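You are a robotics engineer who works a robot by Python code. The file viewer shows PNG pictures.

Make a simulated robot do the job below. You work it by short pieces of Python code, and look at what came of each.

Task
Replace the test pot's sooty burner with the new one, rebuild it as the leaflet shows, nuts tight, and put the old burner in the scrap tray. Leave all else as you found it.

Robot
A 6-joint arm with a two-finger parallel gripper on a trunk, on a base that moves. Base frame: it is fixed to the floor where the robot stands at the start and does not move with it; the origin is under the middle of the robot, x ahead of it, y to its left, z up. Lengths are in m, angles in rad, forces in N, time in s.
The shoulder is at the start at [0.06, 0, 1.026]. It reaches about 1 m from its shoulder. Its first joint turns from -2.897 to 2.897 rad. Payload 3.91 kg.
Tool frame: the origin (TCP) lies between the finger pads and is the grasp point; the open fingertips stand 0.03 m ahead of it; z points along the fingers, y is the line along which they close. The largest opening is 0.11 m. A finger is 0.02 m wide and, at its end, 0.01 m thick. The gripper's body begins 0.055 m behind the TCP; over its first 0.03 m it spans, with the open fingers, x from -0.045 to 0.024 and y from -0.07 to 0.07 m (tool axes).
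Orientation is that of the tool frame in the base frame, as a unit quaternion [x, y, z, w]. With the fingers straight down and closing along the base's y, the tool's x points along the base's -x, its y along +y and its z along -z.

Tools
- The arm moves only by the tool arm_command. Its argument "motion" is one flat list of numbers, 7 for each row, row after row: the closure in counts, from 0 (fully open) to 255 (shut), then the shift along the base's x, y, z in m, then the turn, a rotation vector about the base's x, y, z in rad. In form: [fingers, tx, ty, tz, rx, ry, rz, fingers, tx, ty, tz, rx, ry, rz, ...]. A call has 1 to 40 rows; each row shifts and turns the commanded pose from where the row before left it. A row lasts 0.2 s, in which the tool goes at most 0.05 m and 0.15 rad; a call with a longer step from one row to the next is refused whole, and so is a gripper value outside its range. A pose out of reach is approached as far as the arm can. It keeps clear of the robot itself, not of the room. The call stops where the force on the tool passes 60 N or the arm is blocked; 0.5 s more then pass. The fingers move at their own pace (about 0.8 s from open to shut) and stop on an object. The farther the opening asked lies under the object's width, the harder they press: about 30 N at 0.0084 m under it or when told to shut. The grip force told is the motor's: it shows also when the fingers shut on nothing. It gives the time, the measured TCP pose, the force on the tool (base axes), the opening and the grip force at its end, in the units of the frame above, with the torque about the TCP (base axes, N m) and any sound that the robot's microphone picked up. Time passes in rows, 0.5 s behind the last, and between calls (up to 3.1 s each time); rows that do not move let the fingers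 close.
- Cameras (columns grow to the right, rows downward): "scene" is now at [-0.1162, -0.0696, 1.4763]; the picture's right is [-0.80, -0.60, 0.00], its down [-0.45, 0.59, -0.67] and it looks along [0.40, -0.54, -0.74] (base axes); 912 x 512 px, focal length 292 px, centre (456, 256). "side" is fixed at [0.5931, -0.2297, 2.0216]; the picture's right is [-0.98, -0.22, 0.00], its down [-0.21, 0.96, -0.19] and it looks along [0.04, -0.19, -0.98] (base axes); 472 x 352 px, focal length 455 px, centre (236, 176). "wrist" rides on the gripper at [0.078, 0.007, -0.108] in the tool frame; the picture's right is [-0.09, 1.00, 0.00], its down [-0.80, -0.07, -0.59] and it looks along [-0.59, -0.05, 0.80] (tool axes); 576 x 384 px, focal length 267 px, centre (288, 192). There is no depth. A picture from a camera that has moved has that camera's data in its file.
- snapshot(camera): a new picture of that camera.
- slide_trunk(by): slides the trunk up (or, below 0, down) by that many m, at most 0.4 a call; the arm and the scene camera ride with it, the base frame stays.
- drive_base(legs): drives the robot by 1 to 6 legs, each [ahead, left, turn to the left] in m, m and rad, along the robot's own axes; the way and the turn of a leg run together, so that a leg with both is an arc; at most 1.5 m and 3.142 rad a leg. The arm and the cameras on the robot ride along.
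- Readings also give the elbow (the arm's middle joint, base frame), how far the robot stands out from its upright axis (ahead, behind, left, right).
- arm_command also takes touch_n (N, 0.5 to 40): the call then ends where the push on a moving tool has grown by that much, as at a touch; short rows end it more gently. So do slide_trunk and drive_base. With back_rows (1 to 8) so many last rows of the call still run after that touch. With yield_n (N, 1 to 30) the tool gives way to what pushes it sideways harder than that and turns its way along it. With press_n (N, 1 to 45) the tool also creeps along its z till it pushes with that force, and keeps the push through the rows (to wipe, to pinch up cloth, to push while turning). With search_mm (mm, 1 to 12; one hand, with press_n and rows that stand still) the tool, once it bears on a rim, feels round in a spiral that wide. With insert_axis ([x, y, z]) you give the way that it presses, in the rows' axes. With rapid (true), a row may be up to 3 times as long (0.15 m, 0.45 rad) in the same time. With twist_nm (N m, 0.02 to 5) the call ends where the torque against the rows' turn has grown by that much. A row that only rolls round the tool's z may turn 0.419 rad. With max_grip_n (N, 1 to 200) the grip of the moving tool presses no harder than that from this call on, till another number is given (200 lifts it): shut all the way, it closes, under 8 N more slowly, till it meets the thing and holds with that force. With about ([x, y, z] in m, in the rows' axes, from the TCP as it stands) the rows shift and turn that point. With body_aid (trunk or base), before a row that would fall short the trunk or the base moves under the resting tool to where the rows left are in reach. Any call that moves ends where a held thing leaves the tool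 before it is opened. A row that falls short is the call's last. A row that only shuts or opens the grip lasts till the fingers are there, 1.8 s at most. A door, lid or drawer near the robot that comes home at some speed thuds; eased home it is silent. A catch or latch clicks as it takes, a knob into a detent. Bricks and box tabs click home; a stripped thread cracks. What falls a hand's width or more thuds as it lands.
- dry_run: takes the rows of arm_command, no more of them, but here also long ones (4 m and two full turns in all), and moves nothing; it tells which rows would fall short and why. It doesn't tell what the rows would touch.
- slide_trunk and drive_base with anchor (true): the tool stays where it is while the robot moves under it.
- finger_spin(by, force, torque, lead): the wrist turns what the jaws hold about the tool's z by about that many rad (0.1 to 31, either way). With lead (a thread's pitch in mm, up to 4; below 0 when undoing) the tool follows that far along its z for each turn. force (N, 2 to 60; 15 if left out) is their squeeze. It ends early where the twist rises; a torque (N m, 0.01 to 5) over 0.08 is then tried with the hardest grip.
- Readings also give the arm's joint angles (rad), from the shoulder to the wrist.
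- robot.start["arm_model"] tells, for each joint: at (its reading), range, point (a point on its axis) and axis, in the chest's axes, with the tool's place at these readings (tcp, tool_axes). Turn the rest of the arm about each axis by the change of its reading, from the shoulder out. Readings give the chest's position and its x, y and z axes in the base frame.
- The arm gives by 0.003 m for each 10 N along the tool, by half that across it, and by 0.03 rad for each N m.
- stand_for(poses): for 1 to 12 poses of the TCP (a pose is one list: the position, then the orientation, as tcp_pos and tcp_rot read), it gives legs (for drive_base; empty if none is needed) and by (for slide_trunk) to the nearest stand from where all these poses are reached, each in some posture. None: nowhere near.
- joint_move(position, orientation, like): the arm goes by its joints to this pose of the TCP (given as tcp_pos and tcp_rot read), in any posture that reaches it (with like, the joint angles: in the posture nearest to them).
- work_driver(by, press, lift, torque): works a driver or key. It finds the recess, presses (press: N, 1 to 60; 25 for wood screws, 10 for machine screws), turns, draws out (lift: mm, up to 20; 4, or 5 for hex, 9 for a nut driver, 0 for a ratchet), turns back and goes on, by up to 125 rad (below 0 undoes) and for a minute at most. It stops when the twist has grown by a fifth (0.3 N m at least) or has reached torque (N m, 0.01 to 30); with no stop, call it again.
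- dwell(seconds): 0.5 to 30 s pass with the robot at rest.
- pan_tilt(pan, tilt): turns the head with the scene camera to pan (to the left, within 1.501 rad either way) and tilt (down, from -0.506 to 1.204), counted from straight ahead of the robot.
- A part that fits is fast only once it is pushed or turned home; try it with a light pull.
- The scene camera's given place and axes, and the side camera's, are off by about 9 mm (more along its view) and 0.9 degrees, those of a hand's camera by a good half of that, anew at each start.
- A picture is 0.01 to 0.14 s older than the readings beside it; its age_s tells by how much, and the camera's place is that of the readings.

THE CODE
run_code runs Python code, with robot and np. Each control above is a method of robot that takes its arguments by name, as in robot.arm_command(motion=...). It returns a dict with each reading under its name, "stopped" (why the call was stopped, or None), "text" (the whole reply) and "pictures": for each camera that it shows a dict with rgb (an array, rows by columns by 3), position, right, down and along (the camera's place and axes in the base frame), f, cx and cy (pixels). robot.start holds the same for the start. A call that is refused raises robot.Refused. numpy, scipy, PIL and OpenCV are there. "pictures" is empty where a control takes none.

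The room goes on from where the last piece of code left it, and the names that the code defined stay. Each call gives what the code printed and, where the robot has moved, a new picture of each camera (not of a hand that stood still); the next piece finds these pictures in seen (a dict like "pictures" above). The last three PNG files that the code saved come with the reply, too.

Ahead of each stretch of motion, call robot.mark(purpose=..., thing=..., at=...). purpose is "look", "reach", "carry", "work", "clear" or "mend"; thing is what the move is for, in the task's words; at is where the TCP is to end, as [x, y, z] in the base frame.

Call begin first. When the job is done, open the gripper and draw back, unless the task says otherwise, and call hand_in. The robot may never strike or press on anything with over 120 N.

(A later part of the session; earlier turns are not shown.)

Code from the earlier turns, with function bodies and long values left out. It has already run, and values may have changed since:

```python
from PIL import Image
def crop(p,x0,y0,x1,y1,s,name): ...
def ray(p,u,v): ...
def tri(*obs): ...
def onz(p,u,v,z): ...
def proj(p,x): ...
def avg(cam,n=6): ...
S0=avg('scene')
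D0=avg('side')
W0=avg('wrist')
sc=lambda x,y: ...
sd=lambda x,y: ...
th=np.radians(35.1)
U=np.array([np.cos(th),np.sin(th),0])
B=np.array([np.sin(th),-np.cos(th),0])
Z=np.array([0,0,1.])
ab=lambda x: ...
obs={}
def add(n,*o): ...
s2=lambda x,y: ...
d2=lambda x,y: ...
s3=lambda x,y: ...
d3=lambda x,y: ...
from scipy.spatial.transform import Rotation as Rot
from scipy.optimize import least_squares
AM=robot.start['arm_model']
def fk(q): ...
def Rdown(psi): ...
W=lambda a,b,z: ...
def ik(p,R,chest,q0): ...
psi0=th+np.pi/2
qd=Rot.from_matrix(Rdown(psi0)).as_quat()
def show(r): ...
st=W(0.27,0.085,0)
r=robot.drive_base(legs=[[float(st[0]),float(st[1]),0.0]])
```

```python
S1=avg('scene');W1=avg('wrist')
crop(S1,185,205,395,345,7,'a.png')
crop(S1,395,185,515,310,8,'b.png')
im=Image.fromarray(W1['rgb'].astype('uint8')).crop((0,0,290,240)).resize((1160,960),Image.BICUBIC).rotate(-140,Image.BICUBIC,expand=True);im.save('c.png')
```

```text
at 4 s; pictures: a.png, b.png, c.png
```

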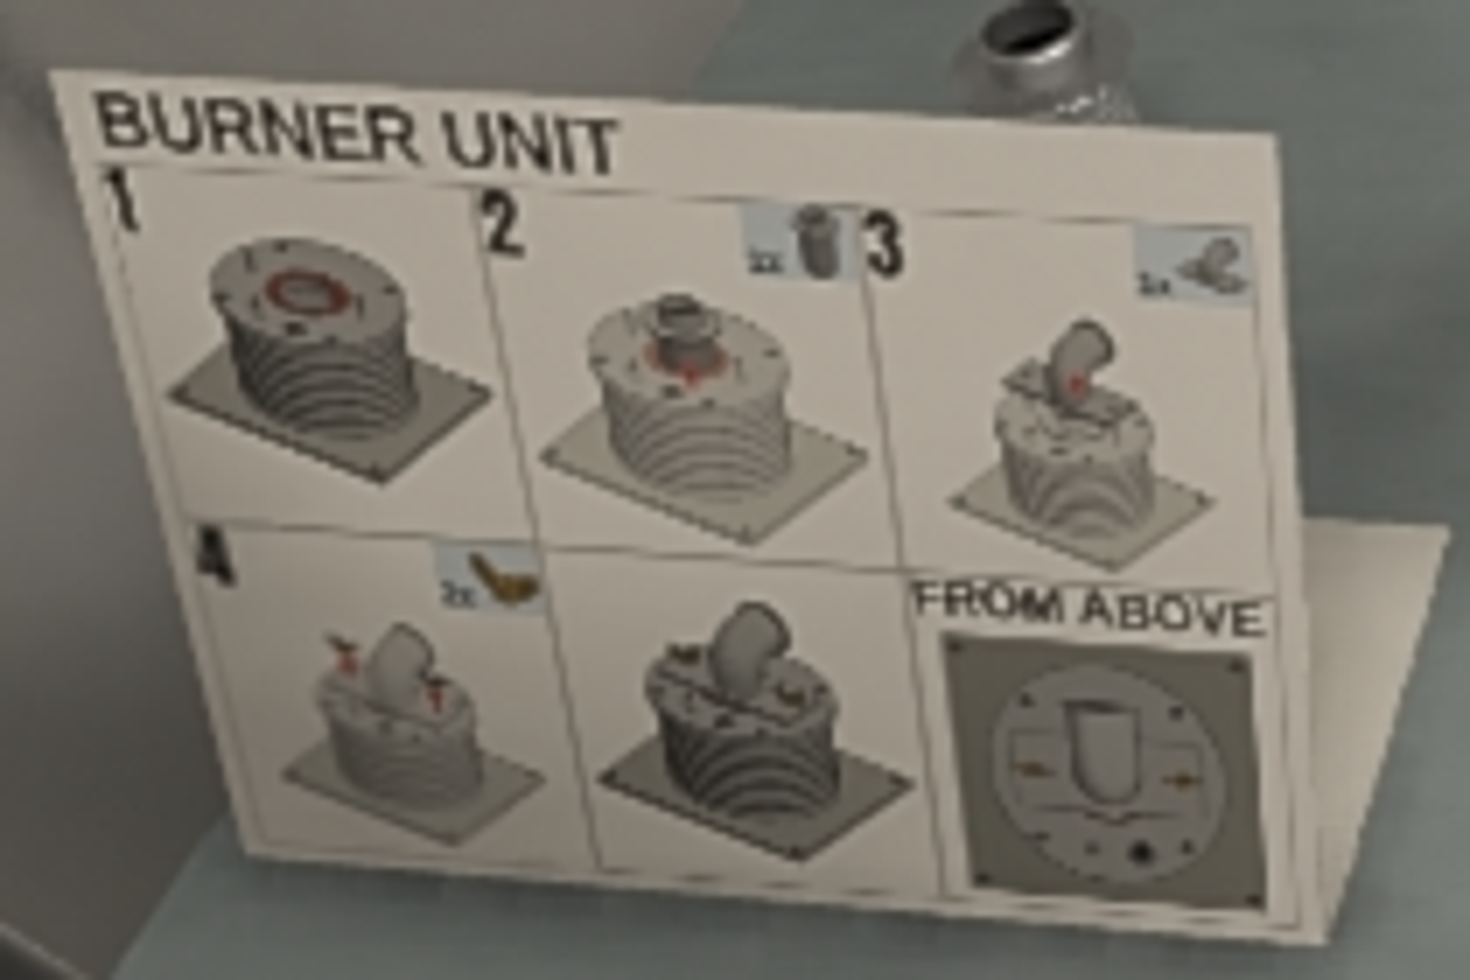

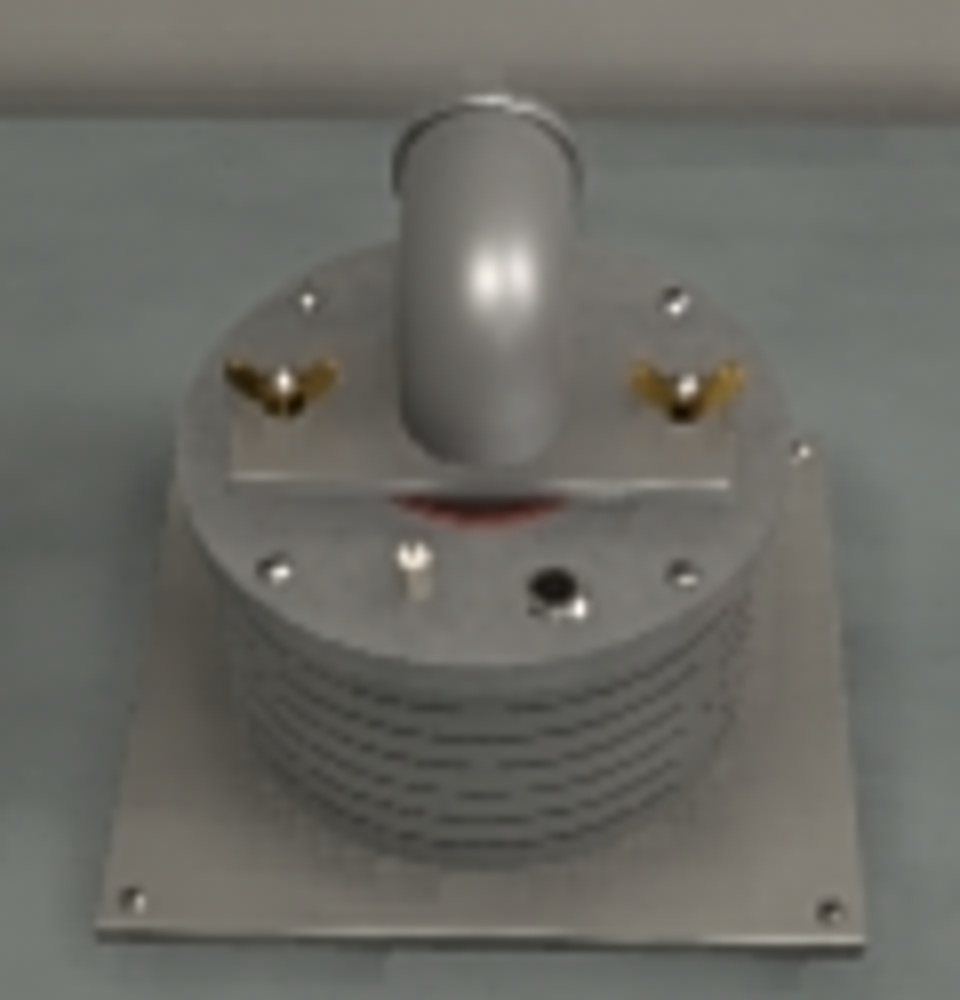

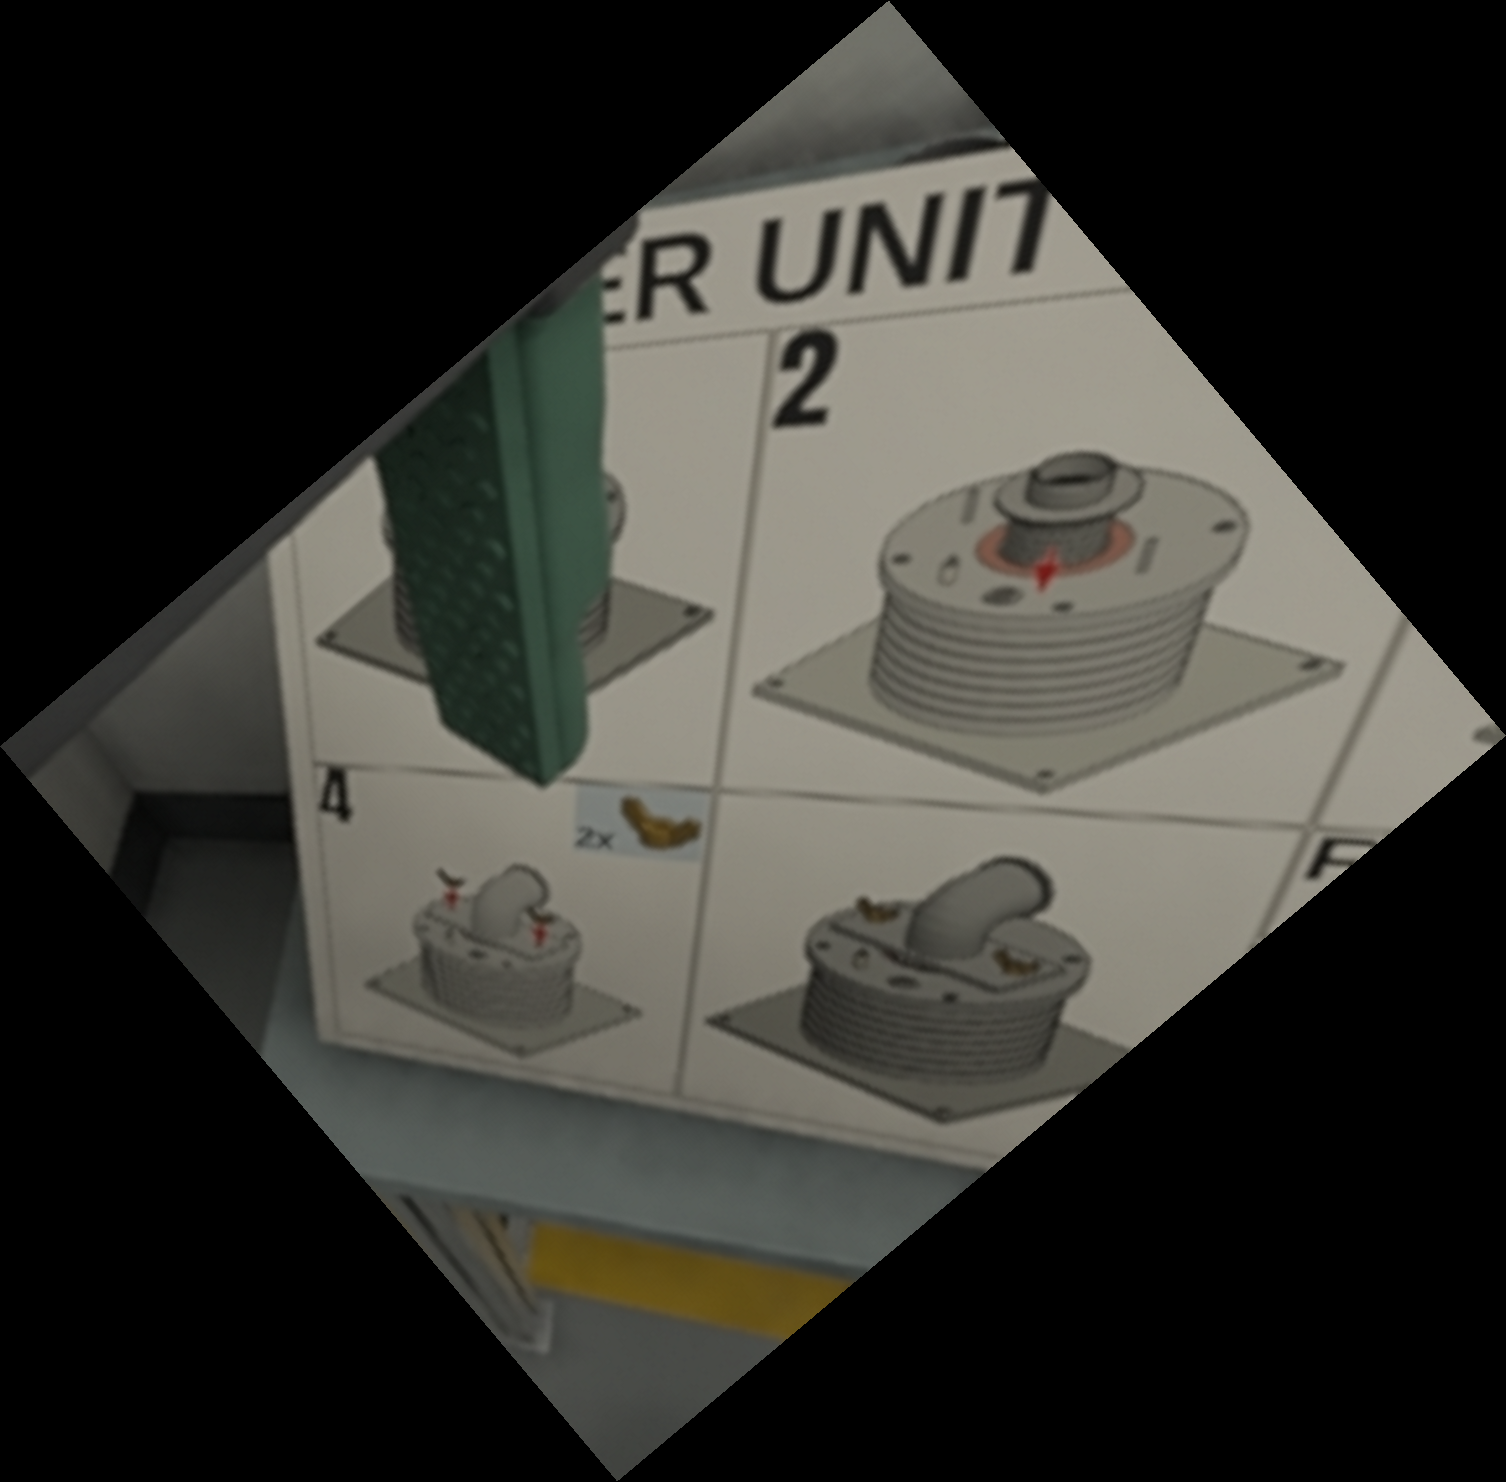

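```python
last=r
def pose(r=None):
    r=r or last
    return np.array(r['tcp_pos'],float),Rot.from_quat(r['tcp_rot']).as_matrix()
def yaw(R): return np.arctan2(R[1,0],R[0,0])
cnt=lambda w:float(np.clip(round(255*(1-w/0.11)),0,255))
G=0.0
def cmd(rows,**kw):
    global last,G
    rows=np.array(rows,float)
    last=robot.arm_command(motion=[float(x) for x in rows.ravel()],**kw);G=rows[-1,0];return last
def path_rows(pts,rotvec,g0,g1,vmax=0.045,wmax=0.14,n=None,smooth=0.03,rot_span=(0,1)):
    pts=np.array(pts,float);seg=np.linalg.norm(np.diff(pts,axis=0),axis=1);L=seg.sum()
    s=np.r_[0,np.cumsum(seg)];N=400;ss=np.linspace(0,L,N)
    dense=np.column_stack([np.interp(ss,s,pts[:,k]) for k in range(3)])
    if len(pts)>2 and smooth>0:
        k=max(1,int(smooth/L*N));pad=np.r_[2*dense[0]-dense[k:0:-1],dense,2*dense[-1]-dense[-2:-k-2:-1]]
        dense=np.column_stack([np.convolve(pad[:,j],np.ones(2*k+1)/(2*k+1),'valid') for j in range(3)])
    ang=np.linalg.norm(rotvec)
    n=n or 2
    while True:
        w=np.minimum(1,np.minimum(np.arange(n)+1,n-np.arange(n))/3.0);u=np.r_[0,np.cumsum(w)/w.sum()]
        ur=np.clip((u-rot_span[0])/(rot_span[1]-rot_span[0]),0,1)
        if np.diff(u).max()*L<=vmax and np.diff(ur).max()*ang<=wmax: break
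        n+=1
    P_=np.column_stack([np.interp(u,np.linspace(0,1,N),dense[:,k]) for k in range(3)])
    return [np.r_[round(g0+(g1-g0)*min(1,1.5*u[i+1])),P_[i+1]-P_[i],np.array(rotvec)*(ur[i+1]-ur[i])] for i in range(n)]
def goto(p,psi=None,g=None,via=(),vmax=0.045,n=None,smooth=0.03,rot_span=(0,1),**kw):
    p0,R0=pose()
    rv=np.zeros(3) if psi is None else Rot.from_matrix(Rdown(psi)@R0.T).as_rotvec()
    rows=path_rows([p0,*via,p],rv,G,G if g is None else g,vmax=vmax,n=n,smooth=smooth,rot_span=rot_span)
    r=cmd(rows,**kw);st_(r);return r
def st_(r):
    p,R=pose(r);print('t',r['time'],'stop',r['stopped'],'ab',ab(p),'dpsi %.3f'%((yaw(R)-psi0+np.pi)%(2*np.pi)-np.pi),'zax',R[:2,2],'F',r['ft_force'],'T',r['wrist_torque'],'w',r['grip_width'],r['gripper_force'],'j7',r['joint angles'][-1], 'trunk',r['trunk travel left (down, up)'][1])
    for l in r['text'].split('\n'):
        if 'sound' in l.lower() or 'heard' in l.lower(): print(l)
def wshot(n=4):
    rs=[robot.snapshot(camera='wrist') for i in range(n)]
    p=dict(rs[-1]['pictures']['wrist']);p['rgb']=np.mean([q['pictures']['wrist']['rgb'].astype(float) for q in rs],0)
    p['tp'],p['tR']=pose();p['w']=last['grip_width'];return p
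W1['tp'],W1['tR']=pose();W1['w']=0.11
W0['tp'],W0['tR']=pose(robot.start);W0['w']=0.11
tgt=W(0.21,0.62,1.17)
robot.mark(purpose='reach',thing='left wing nut',at=list(map(float,W(.239,.644,1.04))))
goto(tgt,psi0,cnt(0.055),via=[W(0.34,0.53,1.205)],smooth=0.08)
W2=wshot();crop(W2,0,0,576,260,2.5,'a.png')
print(robot.snapshot(camera='wrist')['text'])
```

```text
t 8.2 stop None ab [0.2094 0.6206 1.1685] dpsi -0.000 zax [-0.0009  0.0027] F [1.0, 0.6, 0.0] T [0.0, -0.01, -0.03] w 0.054 0.1 j7 -0.098 trunk 0.014
taken
at 8 s; pictures: scene, wrist, side, a.png
```

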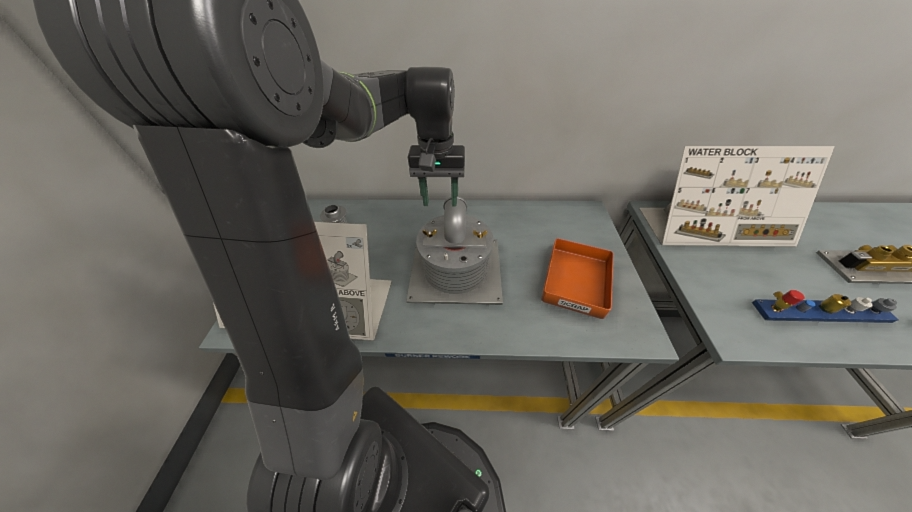

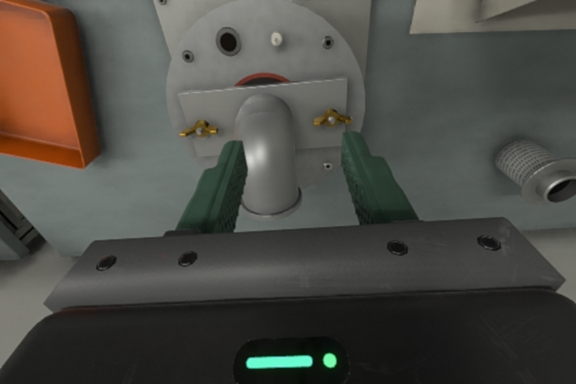

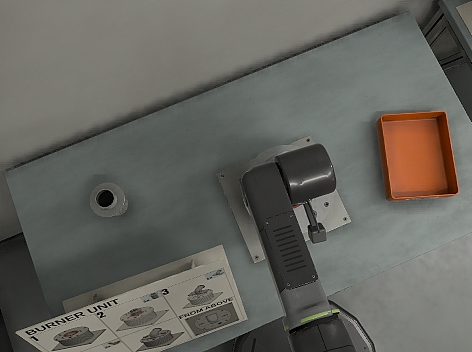

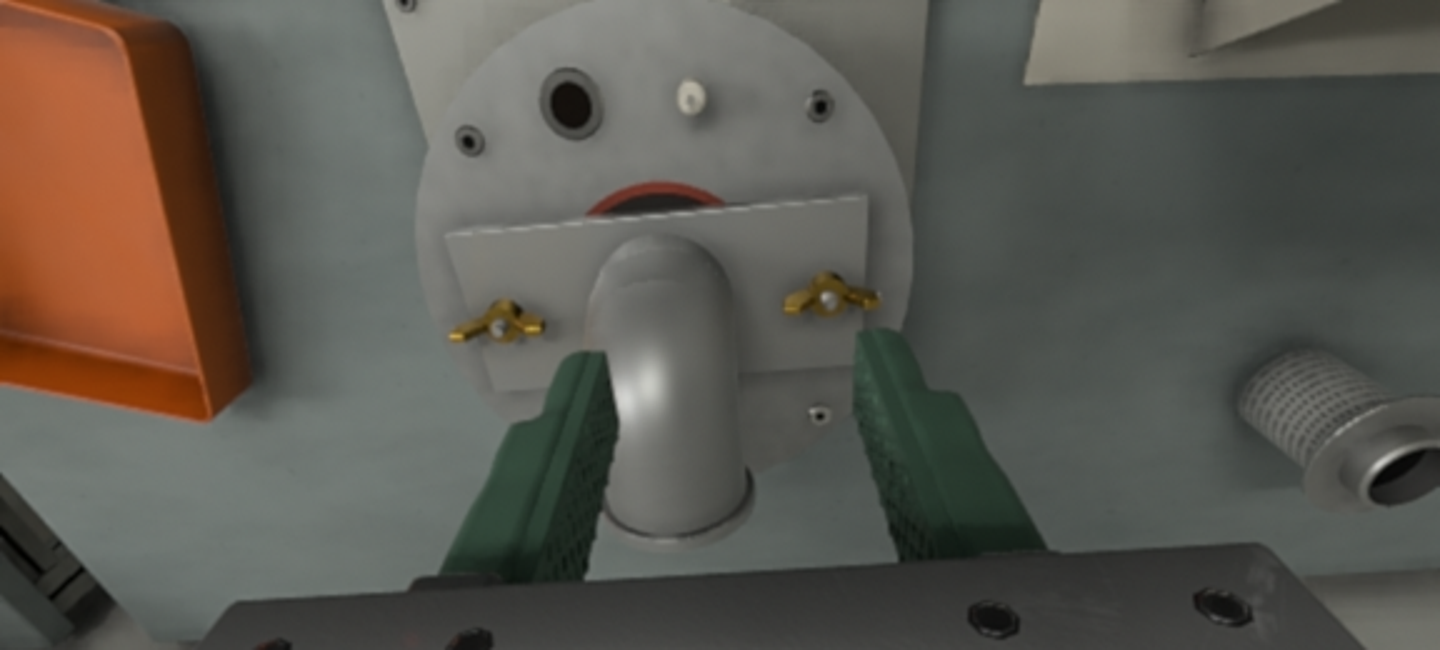

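```python
S2=avg('scene');D2=avg('side')
crop(W2,160,10,380,230,6,'a.png')
crop(S2,390,110,520,260,8,'b.png')
crop(W1,170,115,430,195,6,'c.png')
def camtool(p):
    R=p['tR'];return R.T@(np.array(p['position'])-p['tp']),R.T@np.column_stack([p['right'],p['down'],p['along']])
for p in (W0,W1,W2): print(*camtool(p))
for p in (W1,W2):
  for sx in (1,-1):
    for sy in (-1,1): print(sx,sy,proj(p,p['tp']+p['tR']@np.array([sx*.01,sy*p['w']/2,.03])))
```

```text
[ 0.0785  0.0075 -0.1079] [[-0.0869 -0.8015 -0.5916]
 [ 0.9962 -0.0694 -0.0523]
 [ 0.0009 -0.5939  0.8045]]
[ 0.0773  0.0081 -0.1072] [[-0.0856 -0.8011 -0.5923]
 [ 0.9963 -0.0683 -0.0516]
 [ 0.0008 -0.5945  0.804 ]]
[ 0.0786  0.0068 -0.1089] [[-0.0894 -0.8    -0.5932]
 [ 0.996  -0.0726 -0.052 ]
 [-0.0014 -0.5954  0.8034]]
1 -1 [188.712  151.2766]
1 1 [383.1202 136.1229]
-1 -1 [198.5954 180.105 ]
-1 1 [378.9276 167.1003]
1 -1 [239.8949 147.9355]
1 1 [334.0899 140.1807]
-1 -1 [246.2169 176.8735]
-1 1 [333.6673 170.1817]
at 8 s; pictures: a.png, b.png, c.png
```

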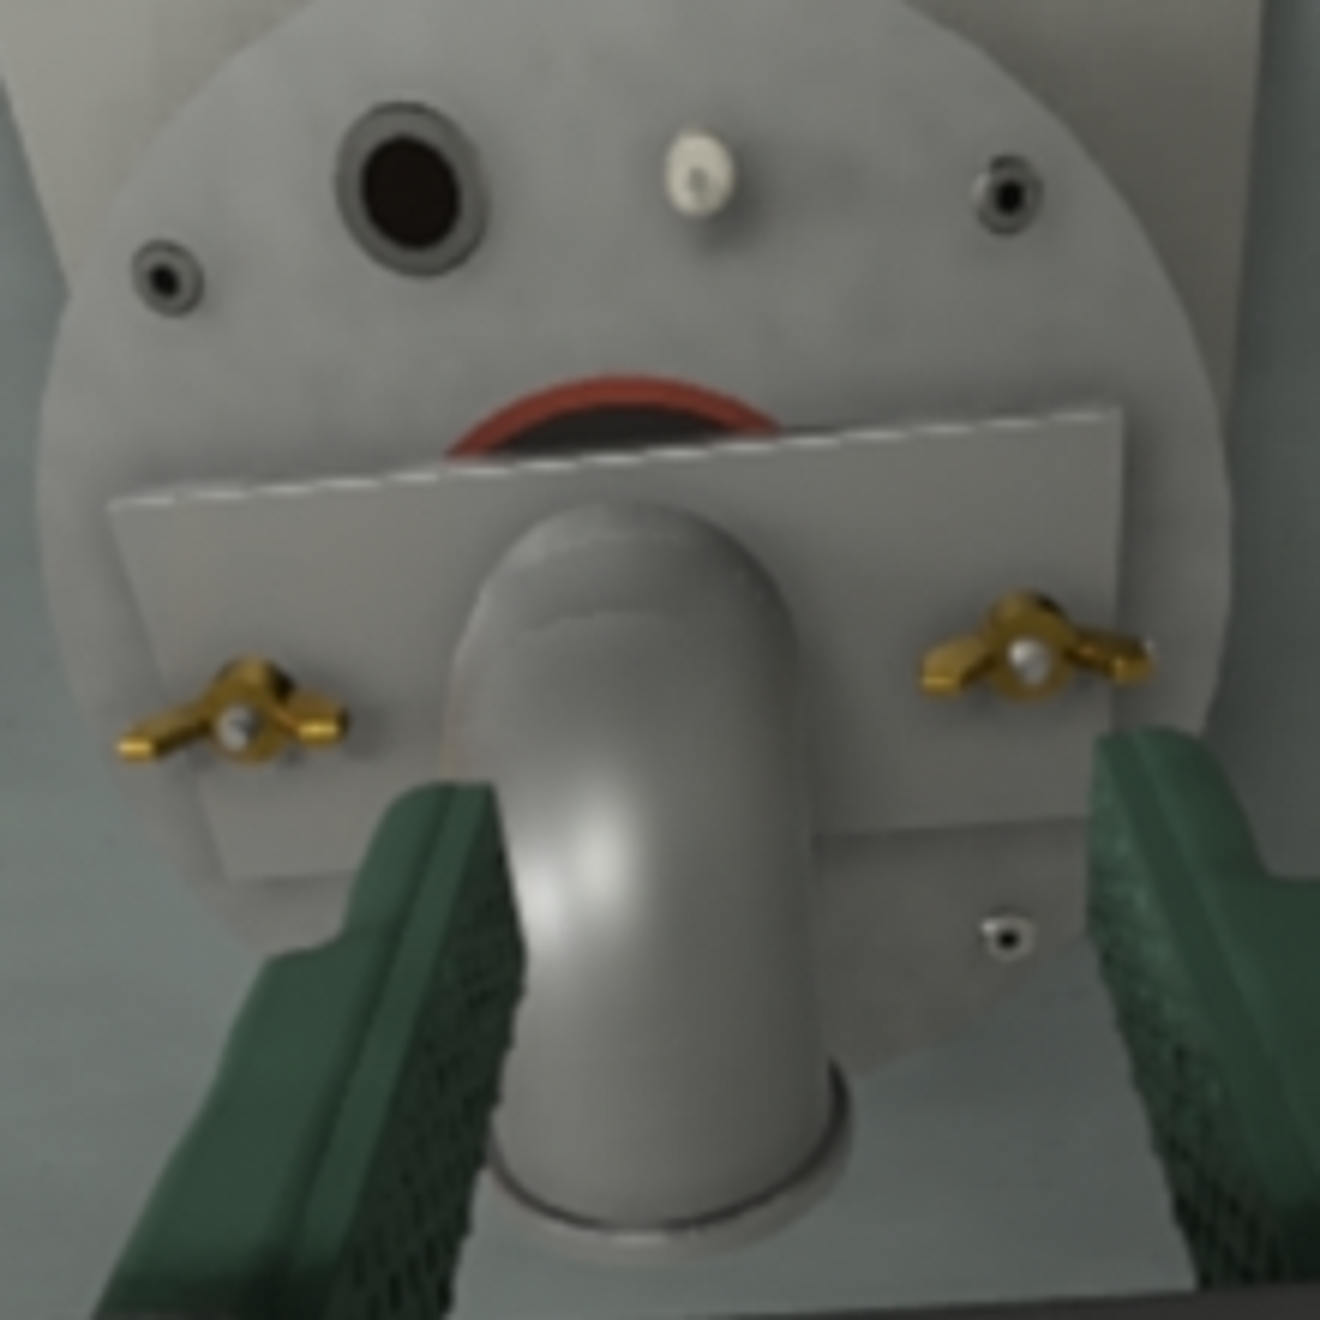

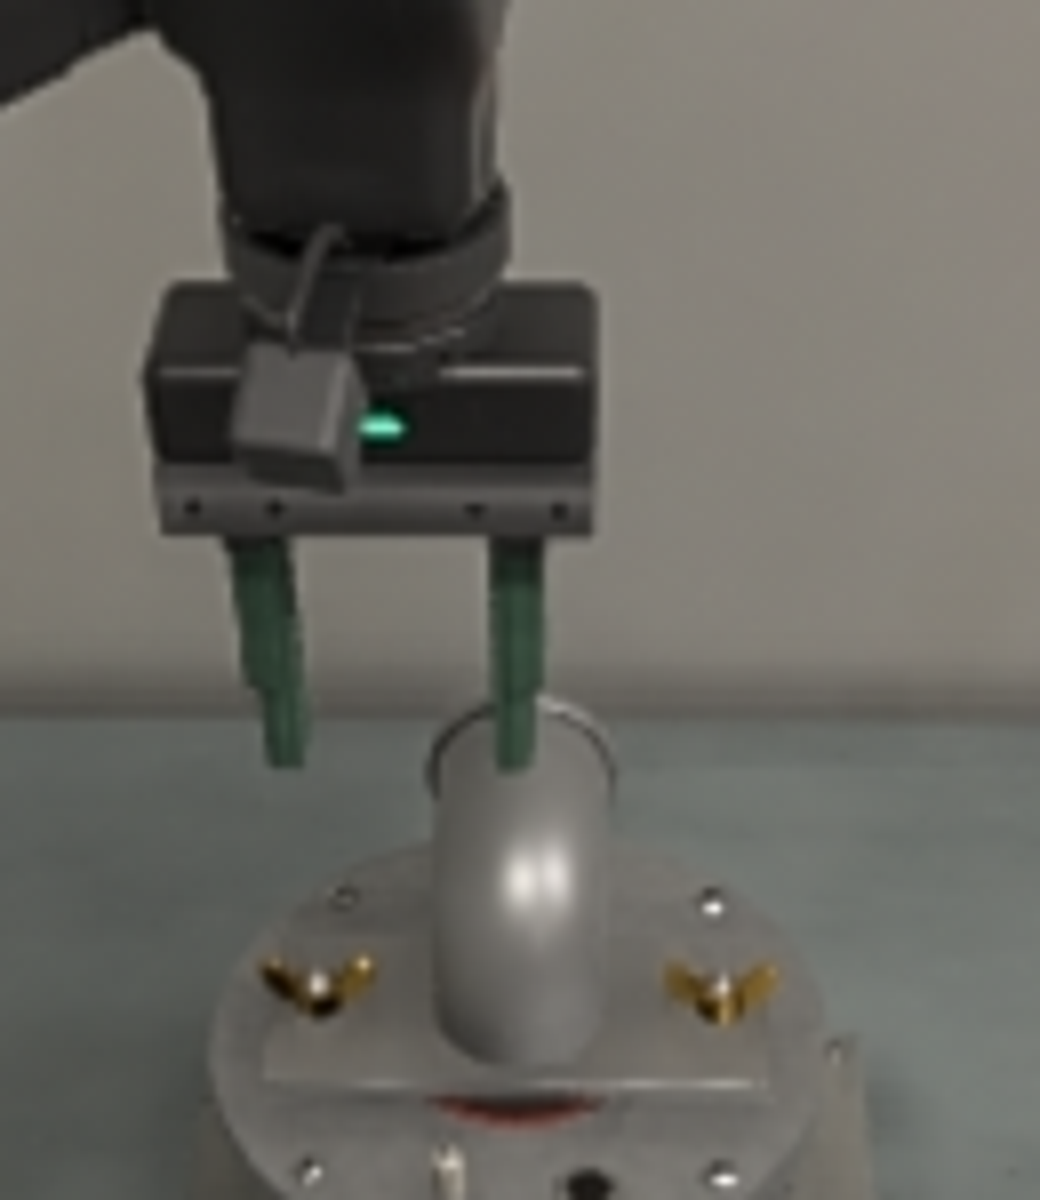

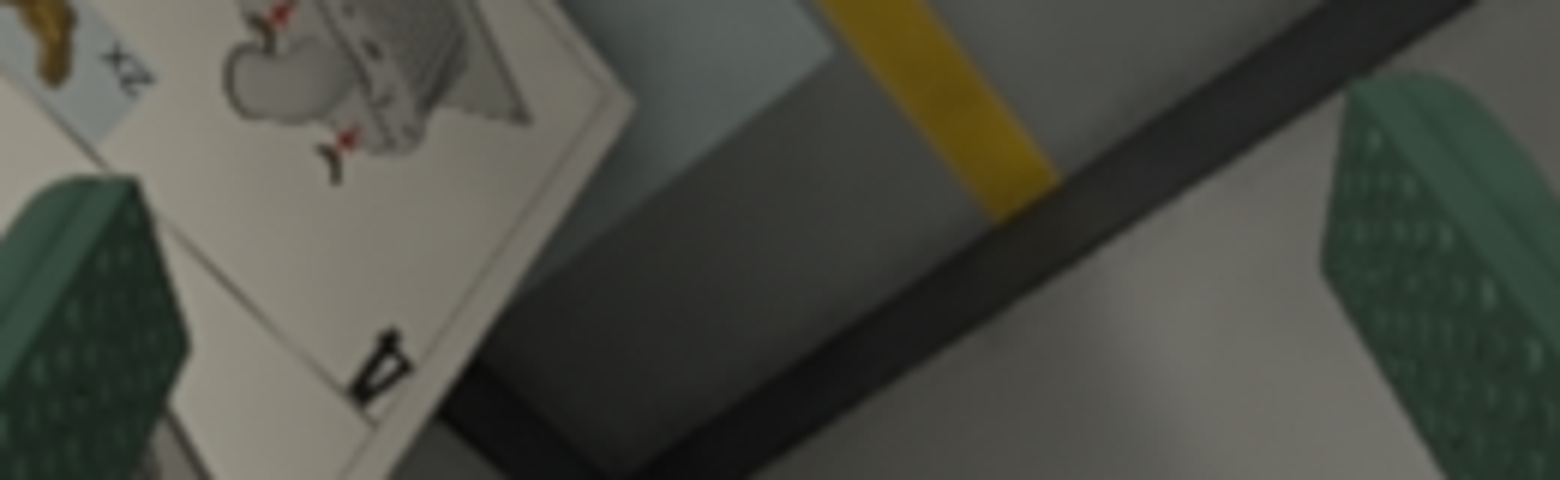

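```python
for p,k in [(S0,'scene'),(S1,'scene'),(S2,'scene'),(D0,'side'),(D2,'side'),(W0,'wrist'),(W1,'wrist'),(W2,'wrist')]: p['cam']=k
C=lambda p,x0,y0,s:(lambda x,y:(p,x0+x/s,y0+y/s))
c=C(S1,395,185,8)
for n,xy in dict(nutL=(283,380),nutR=(687,384),sFL=(132,899),sFR=(829,911),sBR=(799,448),tFL=(275,568),tFR=(683,574),tBR=(676,299),tBL=(307,297),sight=(553,585),plFL=(232,476),plFR=(729,485)).items(): add(n,c(*xy))
c=C(S1,185,205,7)
for n,xy in dict(lfTL=(49,70),lfTR=(1277,135),lfBR=(1325,944),lfFoot=(1450,527),newtop=(1028,27),lfBL=(246,854)).items(): add(n,c(*xy))
add('lfBL',s3(314,784),C(W1,170,115,6)(636,102))
add('tBL',sd(302,324));add('plFL',sd(372,583),sc(208,443));add('plFR',sd(770,410),sc(645,447))
c=C(W2,160,10,6)
for n,xy in dict(nutL=(1029,661),nutR=(238,729),tFL=(1009,195),tFR=(165,279),tBL=(1008,939),sight=(410,192),plFL=(1122,411),plFR=(108,505)).items(): add(n,c(*xy))
c=C(W2,0,0,2.5)
add('lfFoot',c(1025,85));add('newtop',c(1408,474));add('trBL',c(209,419))
fing=[(W1,.11,1,-1,192.8,144.7),(W1,.11,-1,-1,201.7,172.8),(W1,.11,1,1,394.5,129.7),(W1,.11,-1,1,390.3,159.7),(W2,.0545,1,-1,242.2,140.8),(W2,.0545,-1,-1,247.7,170),(W2,.0545,1,1,342.7,133),(W2,.0545,-1,1,341.2,164)]
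WS=[W0,W1,W2]
CT=[camtool(p) for p in WS]
def nominal():
    return np.mean([c[0] for c in CT],0),Rot.from_matrix([c[1] for c in CT]).mean().as_matrix()
def camR(p): return Rot.from_matrix(np.column_stack([p['right'],p['down'],p['along']])).as_matrix()
def tcp_of(p):
    t,Rc=nominal();R=camR(p)@Rc.T;return np.array(p['position'])-R@t,R
ERR={k:np.zeros(6) for k in('scene','side','wrist')}
def fix(p,E=None):
    e=(E or ERR)[p['cam']];R=p.setdefault('_R',camR(p));R2=R@Rot.from_rotvec(e[3:]).as_matrix()
    q=dict(p);q['position']=np.array(p['position'])+R@e[:3];q['right'],q['down'],q['along']=R2.T;return q
toolobs=[(S2,W2,[0.008,0.0272+0.005,0.03],390+285/8,110+768/8),(S2,W2,[0.008,-0.0272-0.005,0.03],390+513/8,110+772/8)]
loose={'trBL','trBR','trFL','trFR','tabBR','wb','newtop','lfTL','lfTR','lfBR','lfFoot','lfBL','plFL','plFR'}
def ba(verbose=True):
    global ERR,X
    names=[n for n in obs if len(obs[n])>=2]
    x0=np.r_[ERR['scene'],ERR['side'],ERR['wrist'],0,np.concatenate([tri(*[(fix(p),u,v) for p,u,v in obs[n]])[0] for n in names])]
    tc={id(p):tcp_of(p) for p in [f[0] for f in fing]+[t[1] for t in toolobs]}
    def res(x,rep=False):
        E=dict(scene=x[:6],side=x[6:12],wrist=x[12:18]);out=[];cache={}
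        def F(p):
            if id(p) not in cache: cache[id(p)]=fix(p,E)
            return cache[id(p)]
        for k,s in(('scene',1),('side',1),('wrist',.55)): out+=list(E[k]/(s*np.array([.005,.005,.009,.01,.01,.01])))
        out.append(x[18]/.001)
        for i,n in enumerate(names):
            rr=[]
            for p,u,v in obs[n]:
                e=proj(F(p),x[19+3*i:22+3*i])-[u,v];rr.append(e.round(1).tolist());out+=list(e/(1.2 if n in loose else .4))
            if rep: print(n,ab(x[19+3*i:22+3*i]),rr if rep>1 else np.abs(rr).max())
        for p,w,sx,sy,u,v in fing:
            t,R=tc[id(p)];e=proj(F(p),t+R@np.array([sx*.01,sy*(w+x[18])/2,.03]))-[u,v];out+=list(e/.8)
            if rep>1: print('f',e)
        for p,wp,loc,u,v in toolobs:
            t,R=tc[id(wp)];e=proj(F(p),t+R@np.array(loc))-[u,v];out+=list(e/1.)
            if rep>1: print('t',e)
        g=lambda n:x[19+3*names.index(n):22+3*names.index(n)]
        for grp in (['nutL','nutR'],['tFL','tFR','tBL','tBR'],['sFL','sFR','sBL','sBR']):
            zs=np.array([g(n)[2] for n in grp]);out+=list((zs-zs.mean())/.0004)
        return np.array(out)
    s=least_squares(res,x0,loss='soft_l1',x_scale=.001)
    ERR=dict(scene=s.x[:6],side=s.x[6:12],wrist=s.x[12:18]);X={n:s.x[19+3*i:22+3*i] for i,n in enumerate(names)}
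    print(ERR,s.x[18],s.cost)
    if verbose: res(s.x,verbose)
ba(2)
print(ab(tcp_of(W2)[0]))
```

```text
{'scene': array([-0.0065, -0.0009,  0.0037, -0.0019, -0.012 ,  0.0138]), 'side': array([-0.0016, -0.0038, -0.0072,  0.0091, -0.0057,  0.0027]), 'wrist': array([-0.0031,  0.0025,  0.0045, -0.0073, -0.0016, -0.0069])} 0.001240701254309443 18.0391288202558
nutL [0.2468 0.6532 1.0168] [[0.3, 0.1], [0.2, -0.0], [0.0, -0.0], [0.2, 0.0]]
nutR [0.1109 0.6538 1.0168] [[0.1, -0.2], [-0.2, -0.2], [-0.1, -0.0], [-0.1, -0.2]]
sFL [0.3016 0.54   0.8716] [[0.1, 0.0], [0.1, 0.1], [0.0, 0.1], [0.0, 0.0]]
sFR [0.0563 0.5414 0.8716] [[-0.1, 0.0], [-0.1, 0.1], [0.2, -0.1]]
sBR [0.0558 0.7676 0.8716] [[0.0, -0.2], [0.1, -0.1], [-0.2, 0.4]]
tFL [0.2454 0.587  0.9951] [[0.0, -0.0], [-0.1, 0.1], [-0.2, 0.1], [-0.1, 0.0]]
tFR [0.1123 0.5874 0.995 ] [[0.0, -0.1], [0.1, 0.1], [-0.0, -0.0], [0.0, 0.0]]
tBR [0.113  0.7207 0.995 ] [[0.2, -0.1], [0.1, 0.0], [-0.3, 0.1]]
sight [0.1542 0.5785 0.9978] [[-0.2, -0.0], [-0.1, 0.1], [0.0, 0.2], [-0.1, 0.1]]
sBL [0.3018 0.7664 0.8716] [[-0.1, 0.0], [-0.0, -0.0]]
tabBR [-0.3667  1.0057  0.8597] [[-0.1, 0.0], [0.0, -0.0]]
trBL [-0.1361  0.7451  0.9086] [[0.2, 0.3], [0.2, 0.8], [0.1, 0.6]]
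trBR [-0.2904  0.6915  0.9116] [[0.1, -0.1], [-0.1, 0.1]]
trFR [-0.2219  0.4894  0.9085] [[-0.6, 0.4], [0.5, -0.5]]
trFL [-0.0659  0.5423  0.9087] [[-0.4, 0.2], [0.2, -0.3]]
wb [-0.4909  0.9603  0.864 ] [[0.3, -0.2], [-0.2, 0.2]]
newtop [0.581  0.8039 0.9696] [[-1.6, 1.5], [0.3, -0.3], [0.5, 0.8], [0.1, 0.7]]
lfTL [0.7914 0.5868 1.1267] [[0.0, -0.0], [-0.1, 0.2], [0.2, -0.0]]
lfTR [0.3711 0.5614 1.1258] [[-0.3, 0.1], [0.4, -0.7], [-0.4, 0.2]]
lfBR [0.381  0.4119 0.8668] [[0.3, 0.2], [-0.1, 0.1], [-0.2, 0.0], [-0.4, 0.0]]
lfFoot [0.3698 0.6049 0.863 ] [[0.3, -0.2], [-0.2, -0.5], [0.1, 0.2], [0.2, -0.2]]
tBL [0.2459 0.7206 0.9951] [[0.1, -0.1], [-0.2, -0.1], [-0.0, -0.2]]
plFL [0.262  0.617  1.0066] [[-0.3, 0.1], [-0.3, -0.1], [0.1, -0.4], [-0.2, -0.1]]
plFR [0.0956 0.6185 1.004 ] [[0.5, 0.1], [-0.1, 0.1], [-0.1, -0.2], [0.1, 0.0]]
lfBL [0.8003 0.4364 0.867 ] [[-0.2, 0.2], [-0.1, 0.4], [-0.5, 0.2]]
f [ 0.0673 -0.8245]
f [0.9222 0.9357]
f [ 0.1497 -0.8094]
f [-0.9936  1.3522]
f [-0.5271 -0.549 ]
f [0.1815 0.6607]
f [ 0.0506 -0.2553]
f [0.2005 0.3069]
t [ 0.3013 -0.0558]
t [-0.1549 -0.2516]
[0.2087 0.6203 1.1695]
at 8 s; pictures: none, as the robot has not moved
```

```python
def T(*o):
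    x,e=tri(*[(fix(p),u,v) for p,u,v in o]);return ab(x),np.round(e,4)
def OZ(o,z): return ab(onz(fix(o[0]),o[1],o[2],z))
w2=C(W2,160,10,6);s1=C(S1,395,185,8)
print('rim top',T(w2(640,1245),s1(487,100),sc(445,114),sd(470,208)))
print('L wing outer',T(w2(1140,668),s1(232,365),sc(220,348),sd(329,492)))
print('L wing inner',T(w2(935,682),s1(332,365),sc(310,350),sd(411,458)))
print('R wing outer',T(w2(132,747),s1(738,368),sc(657,350),sd(742,319)))
print('R wing inner',T(w2(330,727),s1(638,368),sc(570,349),sd(659,353)))
for xy in [(1122,411),(108,505),(228,880),(1105,815)]: print('plate',OZ(w2(*xy),1.005))
for xy in [(985,660),(1072,655),(1028,702),(1028,590)]: print('hub',OZ(w2(*xy),1.014),OZ(w2(*xy),1.005))
for xy in [(920,680),(1153,665),(118,748),(347,722)]: print('wing ends',OZ(w2(*xy),1.022))
for xy in [(625,500)]: print('pipe foot',OZ(w2(*xy),1.005))
for xy in [(490,1130),(832,1090),(853,1110)]: print('pipe',OZ(w2(*xy),1.06))
for xy in [(630,405),(630,375)]: print('flange/gasket',OZ(w2(*xy),0.997))
```

```text
rim top (array([0.1789, 0.7205, 1.0826]), array([0.0026, 0.0004, 0.0018, 0.0038]))
L wing outer (array([0.2638, 0.6527, 1.0237]), array([0.0003, 0.0004, 0.    , 0.0006]))
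L wing inner (array([0.2301, 0.6531, 1.0228]), array([0.0004, 0.0009, 0.001 , 0.0011]))
R wing outer (array([0.0943, 0.6531, 1.0234]), array([0.0004, 0.0011, 0.0007, 0.0009]))
R wing inner (array([0.1282, 0.6531, 1.0231]), array([0.001 , 0.0013, 0.0007, 0.0011]))
plate [0.2625 0.6175 1.005 ]
plate [0.096  0.6182 1.005 ]
plate [0.0956 0.689  1.005 ]
plate [0.2626 0.6892 1.005 ]
hub [0.2396 0.6535 1.014 ] [0.2405 0.6572 1.005 ]
hub [0.2542 0.6538 1.014 ] [0.2556 0.6575 1.005 ]
hub [0.2469 0.6617 1.014 ] [0.2481 0.6656 1.005 ]
hub [0.2467 0.6421 1.014 ] [0.2478 0.6453 1.005 ]
wing ends [0.228  0.6528 1.022 ]
wing ends [0.2663 0.6534 1.022 ]
wing ends [0.0916 0.6535 1.022 ]
wing ends [0.1316 0.6521 1.022 ]
pipe foot [0.1814 0.6246 1.005 ]
pipe [0.1502 0.7114 1.06  ]
pipe [0.209  0.7077 1.06  ]
pipe [0.2122 0.7122 1.06  ]
flange/gasket [0.1834 0.6119 0.997 ]
flange/gasket [0.184  0.6073 0.997 ]
at 8 s; pictures: none, as the robot has not moved
```

```python
def toolray(p,u,v):
    t,R=tcp_of(p);o,d=ray(fix(p),u,v);return R.T@(o-t),R.T@d
def tri_rays(rs):
    A=np.zeros((3,3));b=np.zeros(3)
    for o,d in rs: M=np.eye(3)-np.outer(d,d);A+=M;b+=M@o
    return np.linalg.solve(A,b)
rs=[]
for p,w,sy,u,v in [(W2,.0557,-1,204.7,170.3),(W2,.0557,1,384,157.2),(W1,.1112,-1,147.5,174.5),(W1,.1112,1,446,152)]:
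    o,d=toolray(p,u,v);m=np.array([1,sy,1]);rs.append((o*m-[0,w/2,0],d*m))
print('finger step corner',tri_rays(rs))
def wshot(n=4):
    rs=[robot.snapshot(camera='wrist')['pictures']['wrist'] for i in range(n)]
    p=dict(rs[-1]);p['rgb']=np.mean([q['rgb'].astype(float) for q in rs],0)
    p['tp'],p['tR']=pose();p['w']=last['grip_width'];p['cam']='wrist';CT.append(camtool(p))
    t,R=tcp_of(p);print('tcp by cam',ab(t),'dpsi %.4f'%((yaw(R)-psi0+np.pi)%(2*np.pi)-np.pi),R[:2,2]);return p
goto(W(.2468,.6532,1.072),psi0-np.pi/2,cnt(0.030),via=[W(.243,.650,1.125)],rot_span=(0,.85))
W3=wshot();crop(W3,150,0,430,230,5,'a.png')
```

```text
finger step corner [0.0096 0.0141 0.0017]
t 11.7 stop None ab [0.2455 0.6517 1.0756] dpsi -1.572 zax [ 0.0025 -0.0013] F [-0.2, 0.4, -0.5] T [-0.03, 0.0, 0.01] w 0.0305 0.0 j7 1.546 trunk 0.014
tcp by cam [0.2449 0.6511 1.0751] dpsi -1.5720 [ 0.0013 -0.0014]
at 12 s; pictures: scene, wrist, side, a.png
```

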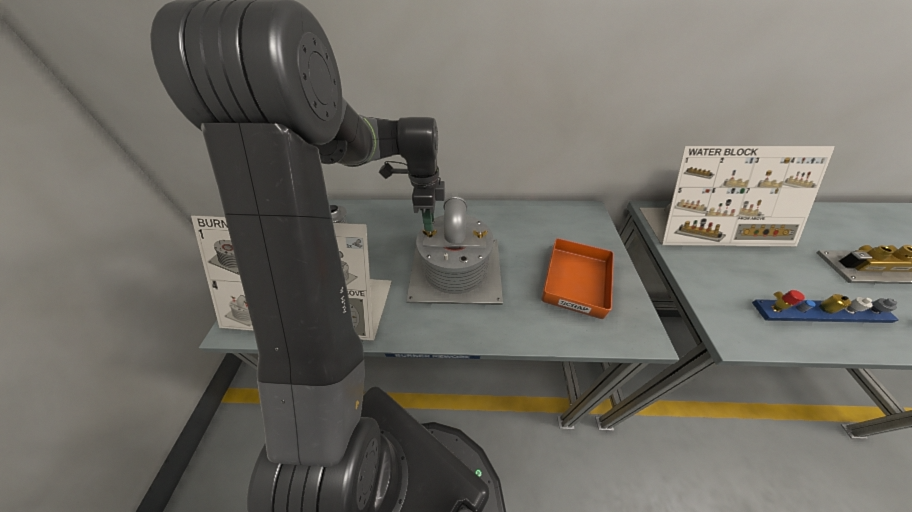

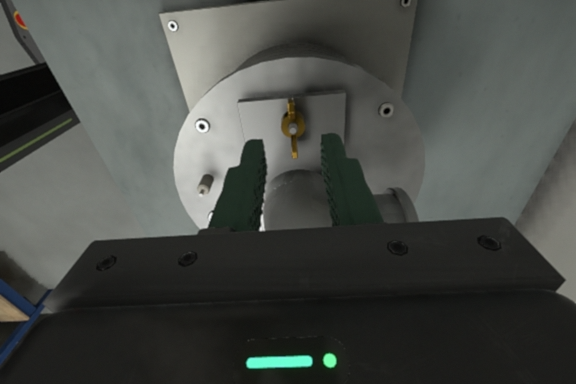

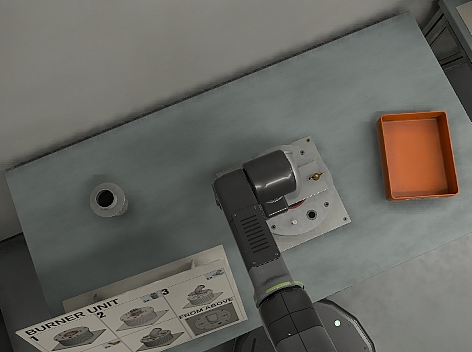

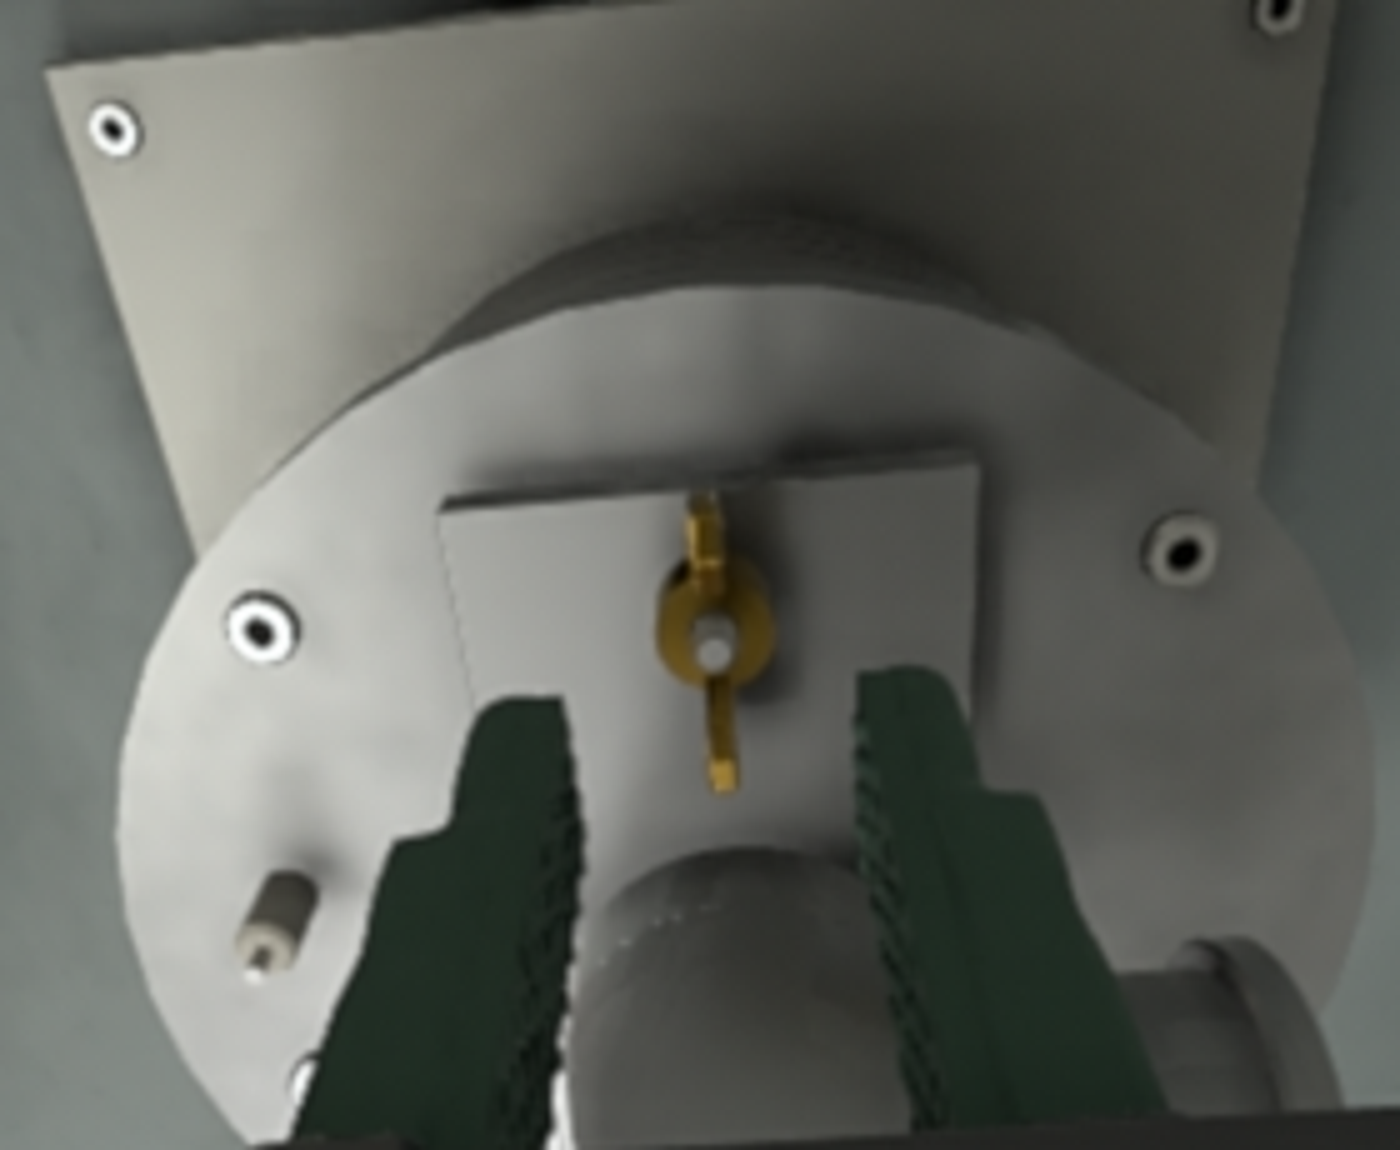

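```python
w3=C(W3,150,0,5)
for n,xy in dict(nutL=(713,653),sFL=(113,129),sBL=(1279,5),tFL=(260,631),tBL=(1184,554),plFL=(438,513)).items(): add(n,w3(*xy))
add('plBL',w3(978,462));add('plBL',sd(290,414));loose.add('plBL')
add('ign',w3(256,972),w2(698,188))
fing+=[(W3,.0302,1,-1,150+562/5,698/5),(W3,.0302,1,1,150+857/5,675/5)]
ba(1)
print([ (proj(fix(p),X['nutL'])-[u,v]).round(2) for p,u,v in obs['nutL']])
print('plFL',T(w3(438,513),w2(1120,415)))
print('wing inner',T(w3(722,775),w2(935,682)))
for z in (1.012,1.014):
  for xy in [(657,636),(775,630),(716,690)]: print('hub',OZ(w3(*xy),z))
for xy in [(438,513),(978,462),(745,847)]: print('plate',OZ(w3(*xy),1.005))
r=robot.snapshot(camera='wrist');print(r.keys())
crop(W3,265,85,325,170,12,'a.png')
```

```text
{'scene': array([-0.005 , -0.0013,  0.0023, -0.002 , -0.015 ,  0.0132]), 'side': array([-0.0006, -0.0037, -0.0083,  0.0075, -0.0069, -0.0007]), 'wrist': array([-0.0034,  0.0029,  0.0024, -0.005 ,  0.0025, -0.0091])} 0.002323197196184392 24.125391042724985
nutL [0.2473 0.6514 1.0192] 0.4
nutR [0.1119 0.6524 1.019 ] 0.3
sFL [0.3021 0.5383 0.8733] 0.3
sFR [0.0571 0.5403 0.8732] 0.2
sBR [0.0573 0.7663 0.8732] 0.4
tFL [0.246  0.5852 0.9971] 0.2
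tFR [0.113  0.5863 0.997 ] 0.2
tBR [0.1142 0.7193 0.997 ] 0.4
sight [0.1548 0.5772 0.9996] 0.2
sBL [0.3038 0.764  0.8731] 0.3
tabBR [-0.3644  1.006   0.8598] 0.2
trBL [-0.1347  0.7449  0.9092] 0.7
trBR [-0.2894  0.6918  0.9121] 0.1
trFR [-0.2215  0.4893  0.9091] 0.6
trFL [-0.0652  0.5417  0.9099] 0.3
wb [-0.489   0.9612  0.8638] 0.2
newtop [0.5818 0.8004 0.9724] 1.7
lfTL [0.7908 0.5833 1.13  ] 0.1
lfTR [0.3713 0.5595 1.128 ] 0.7
lfBR [0.381  0.4097 0.8697] 0.4
lfFoot [0.3705 0.6024 0.8659] 0.4
tBL [0.247  0.7185 0.9971] 0.4
plFL [0.2635 0.6163 1.0058] 0.9
plFR [0.0964 0.6175 1.0056] 0.5
lfBL [0.799  0.4329 0.8714] 0.4
plBL [0.2657 0.6865 1.0089] 0.3
ign [0.1998 0.5776 1.0184] 0.3
[array([ 0.32, -0.04]), array([ 0.4, -0.1]), array([ 0.06, -0.06]), array([-0.03,  0.08]), array([-0.1 , -0.21])]
plFL (array([0.2634, 0.6166, 1.0054]), array([0.0004, 0.0004]))
wing inner (array([0.2314, 0.6517, 1.0236]), array([0.0002, 0.0002]))
hub [0.247 0.644 1.012]
hub [0.2466 0.6599 1.012 ]
hub [0.2385 0.6514 1.012 ]
hub [0.2479 0.6441 1.014 ]
hub [0.2475 0.6598 1.014 ]
hub [0.2395 0.6514 1.014 ]
plate [0.2635 0.6162 1.005 ]
plate [0.2645 0.6873 1.005 ]
plate [0.2083 0.654  1.005 ]
dict_keys(['stopped', 'text', 'taken', 'pictures'])
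at 12 s; pictures: a.png
```

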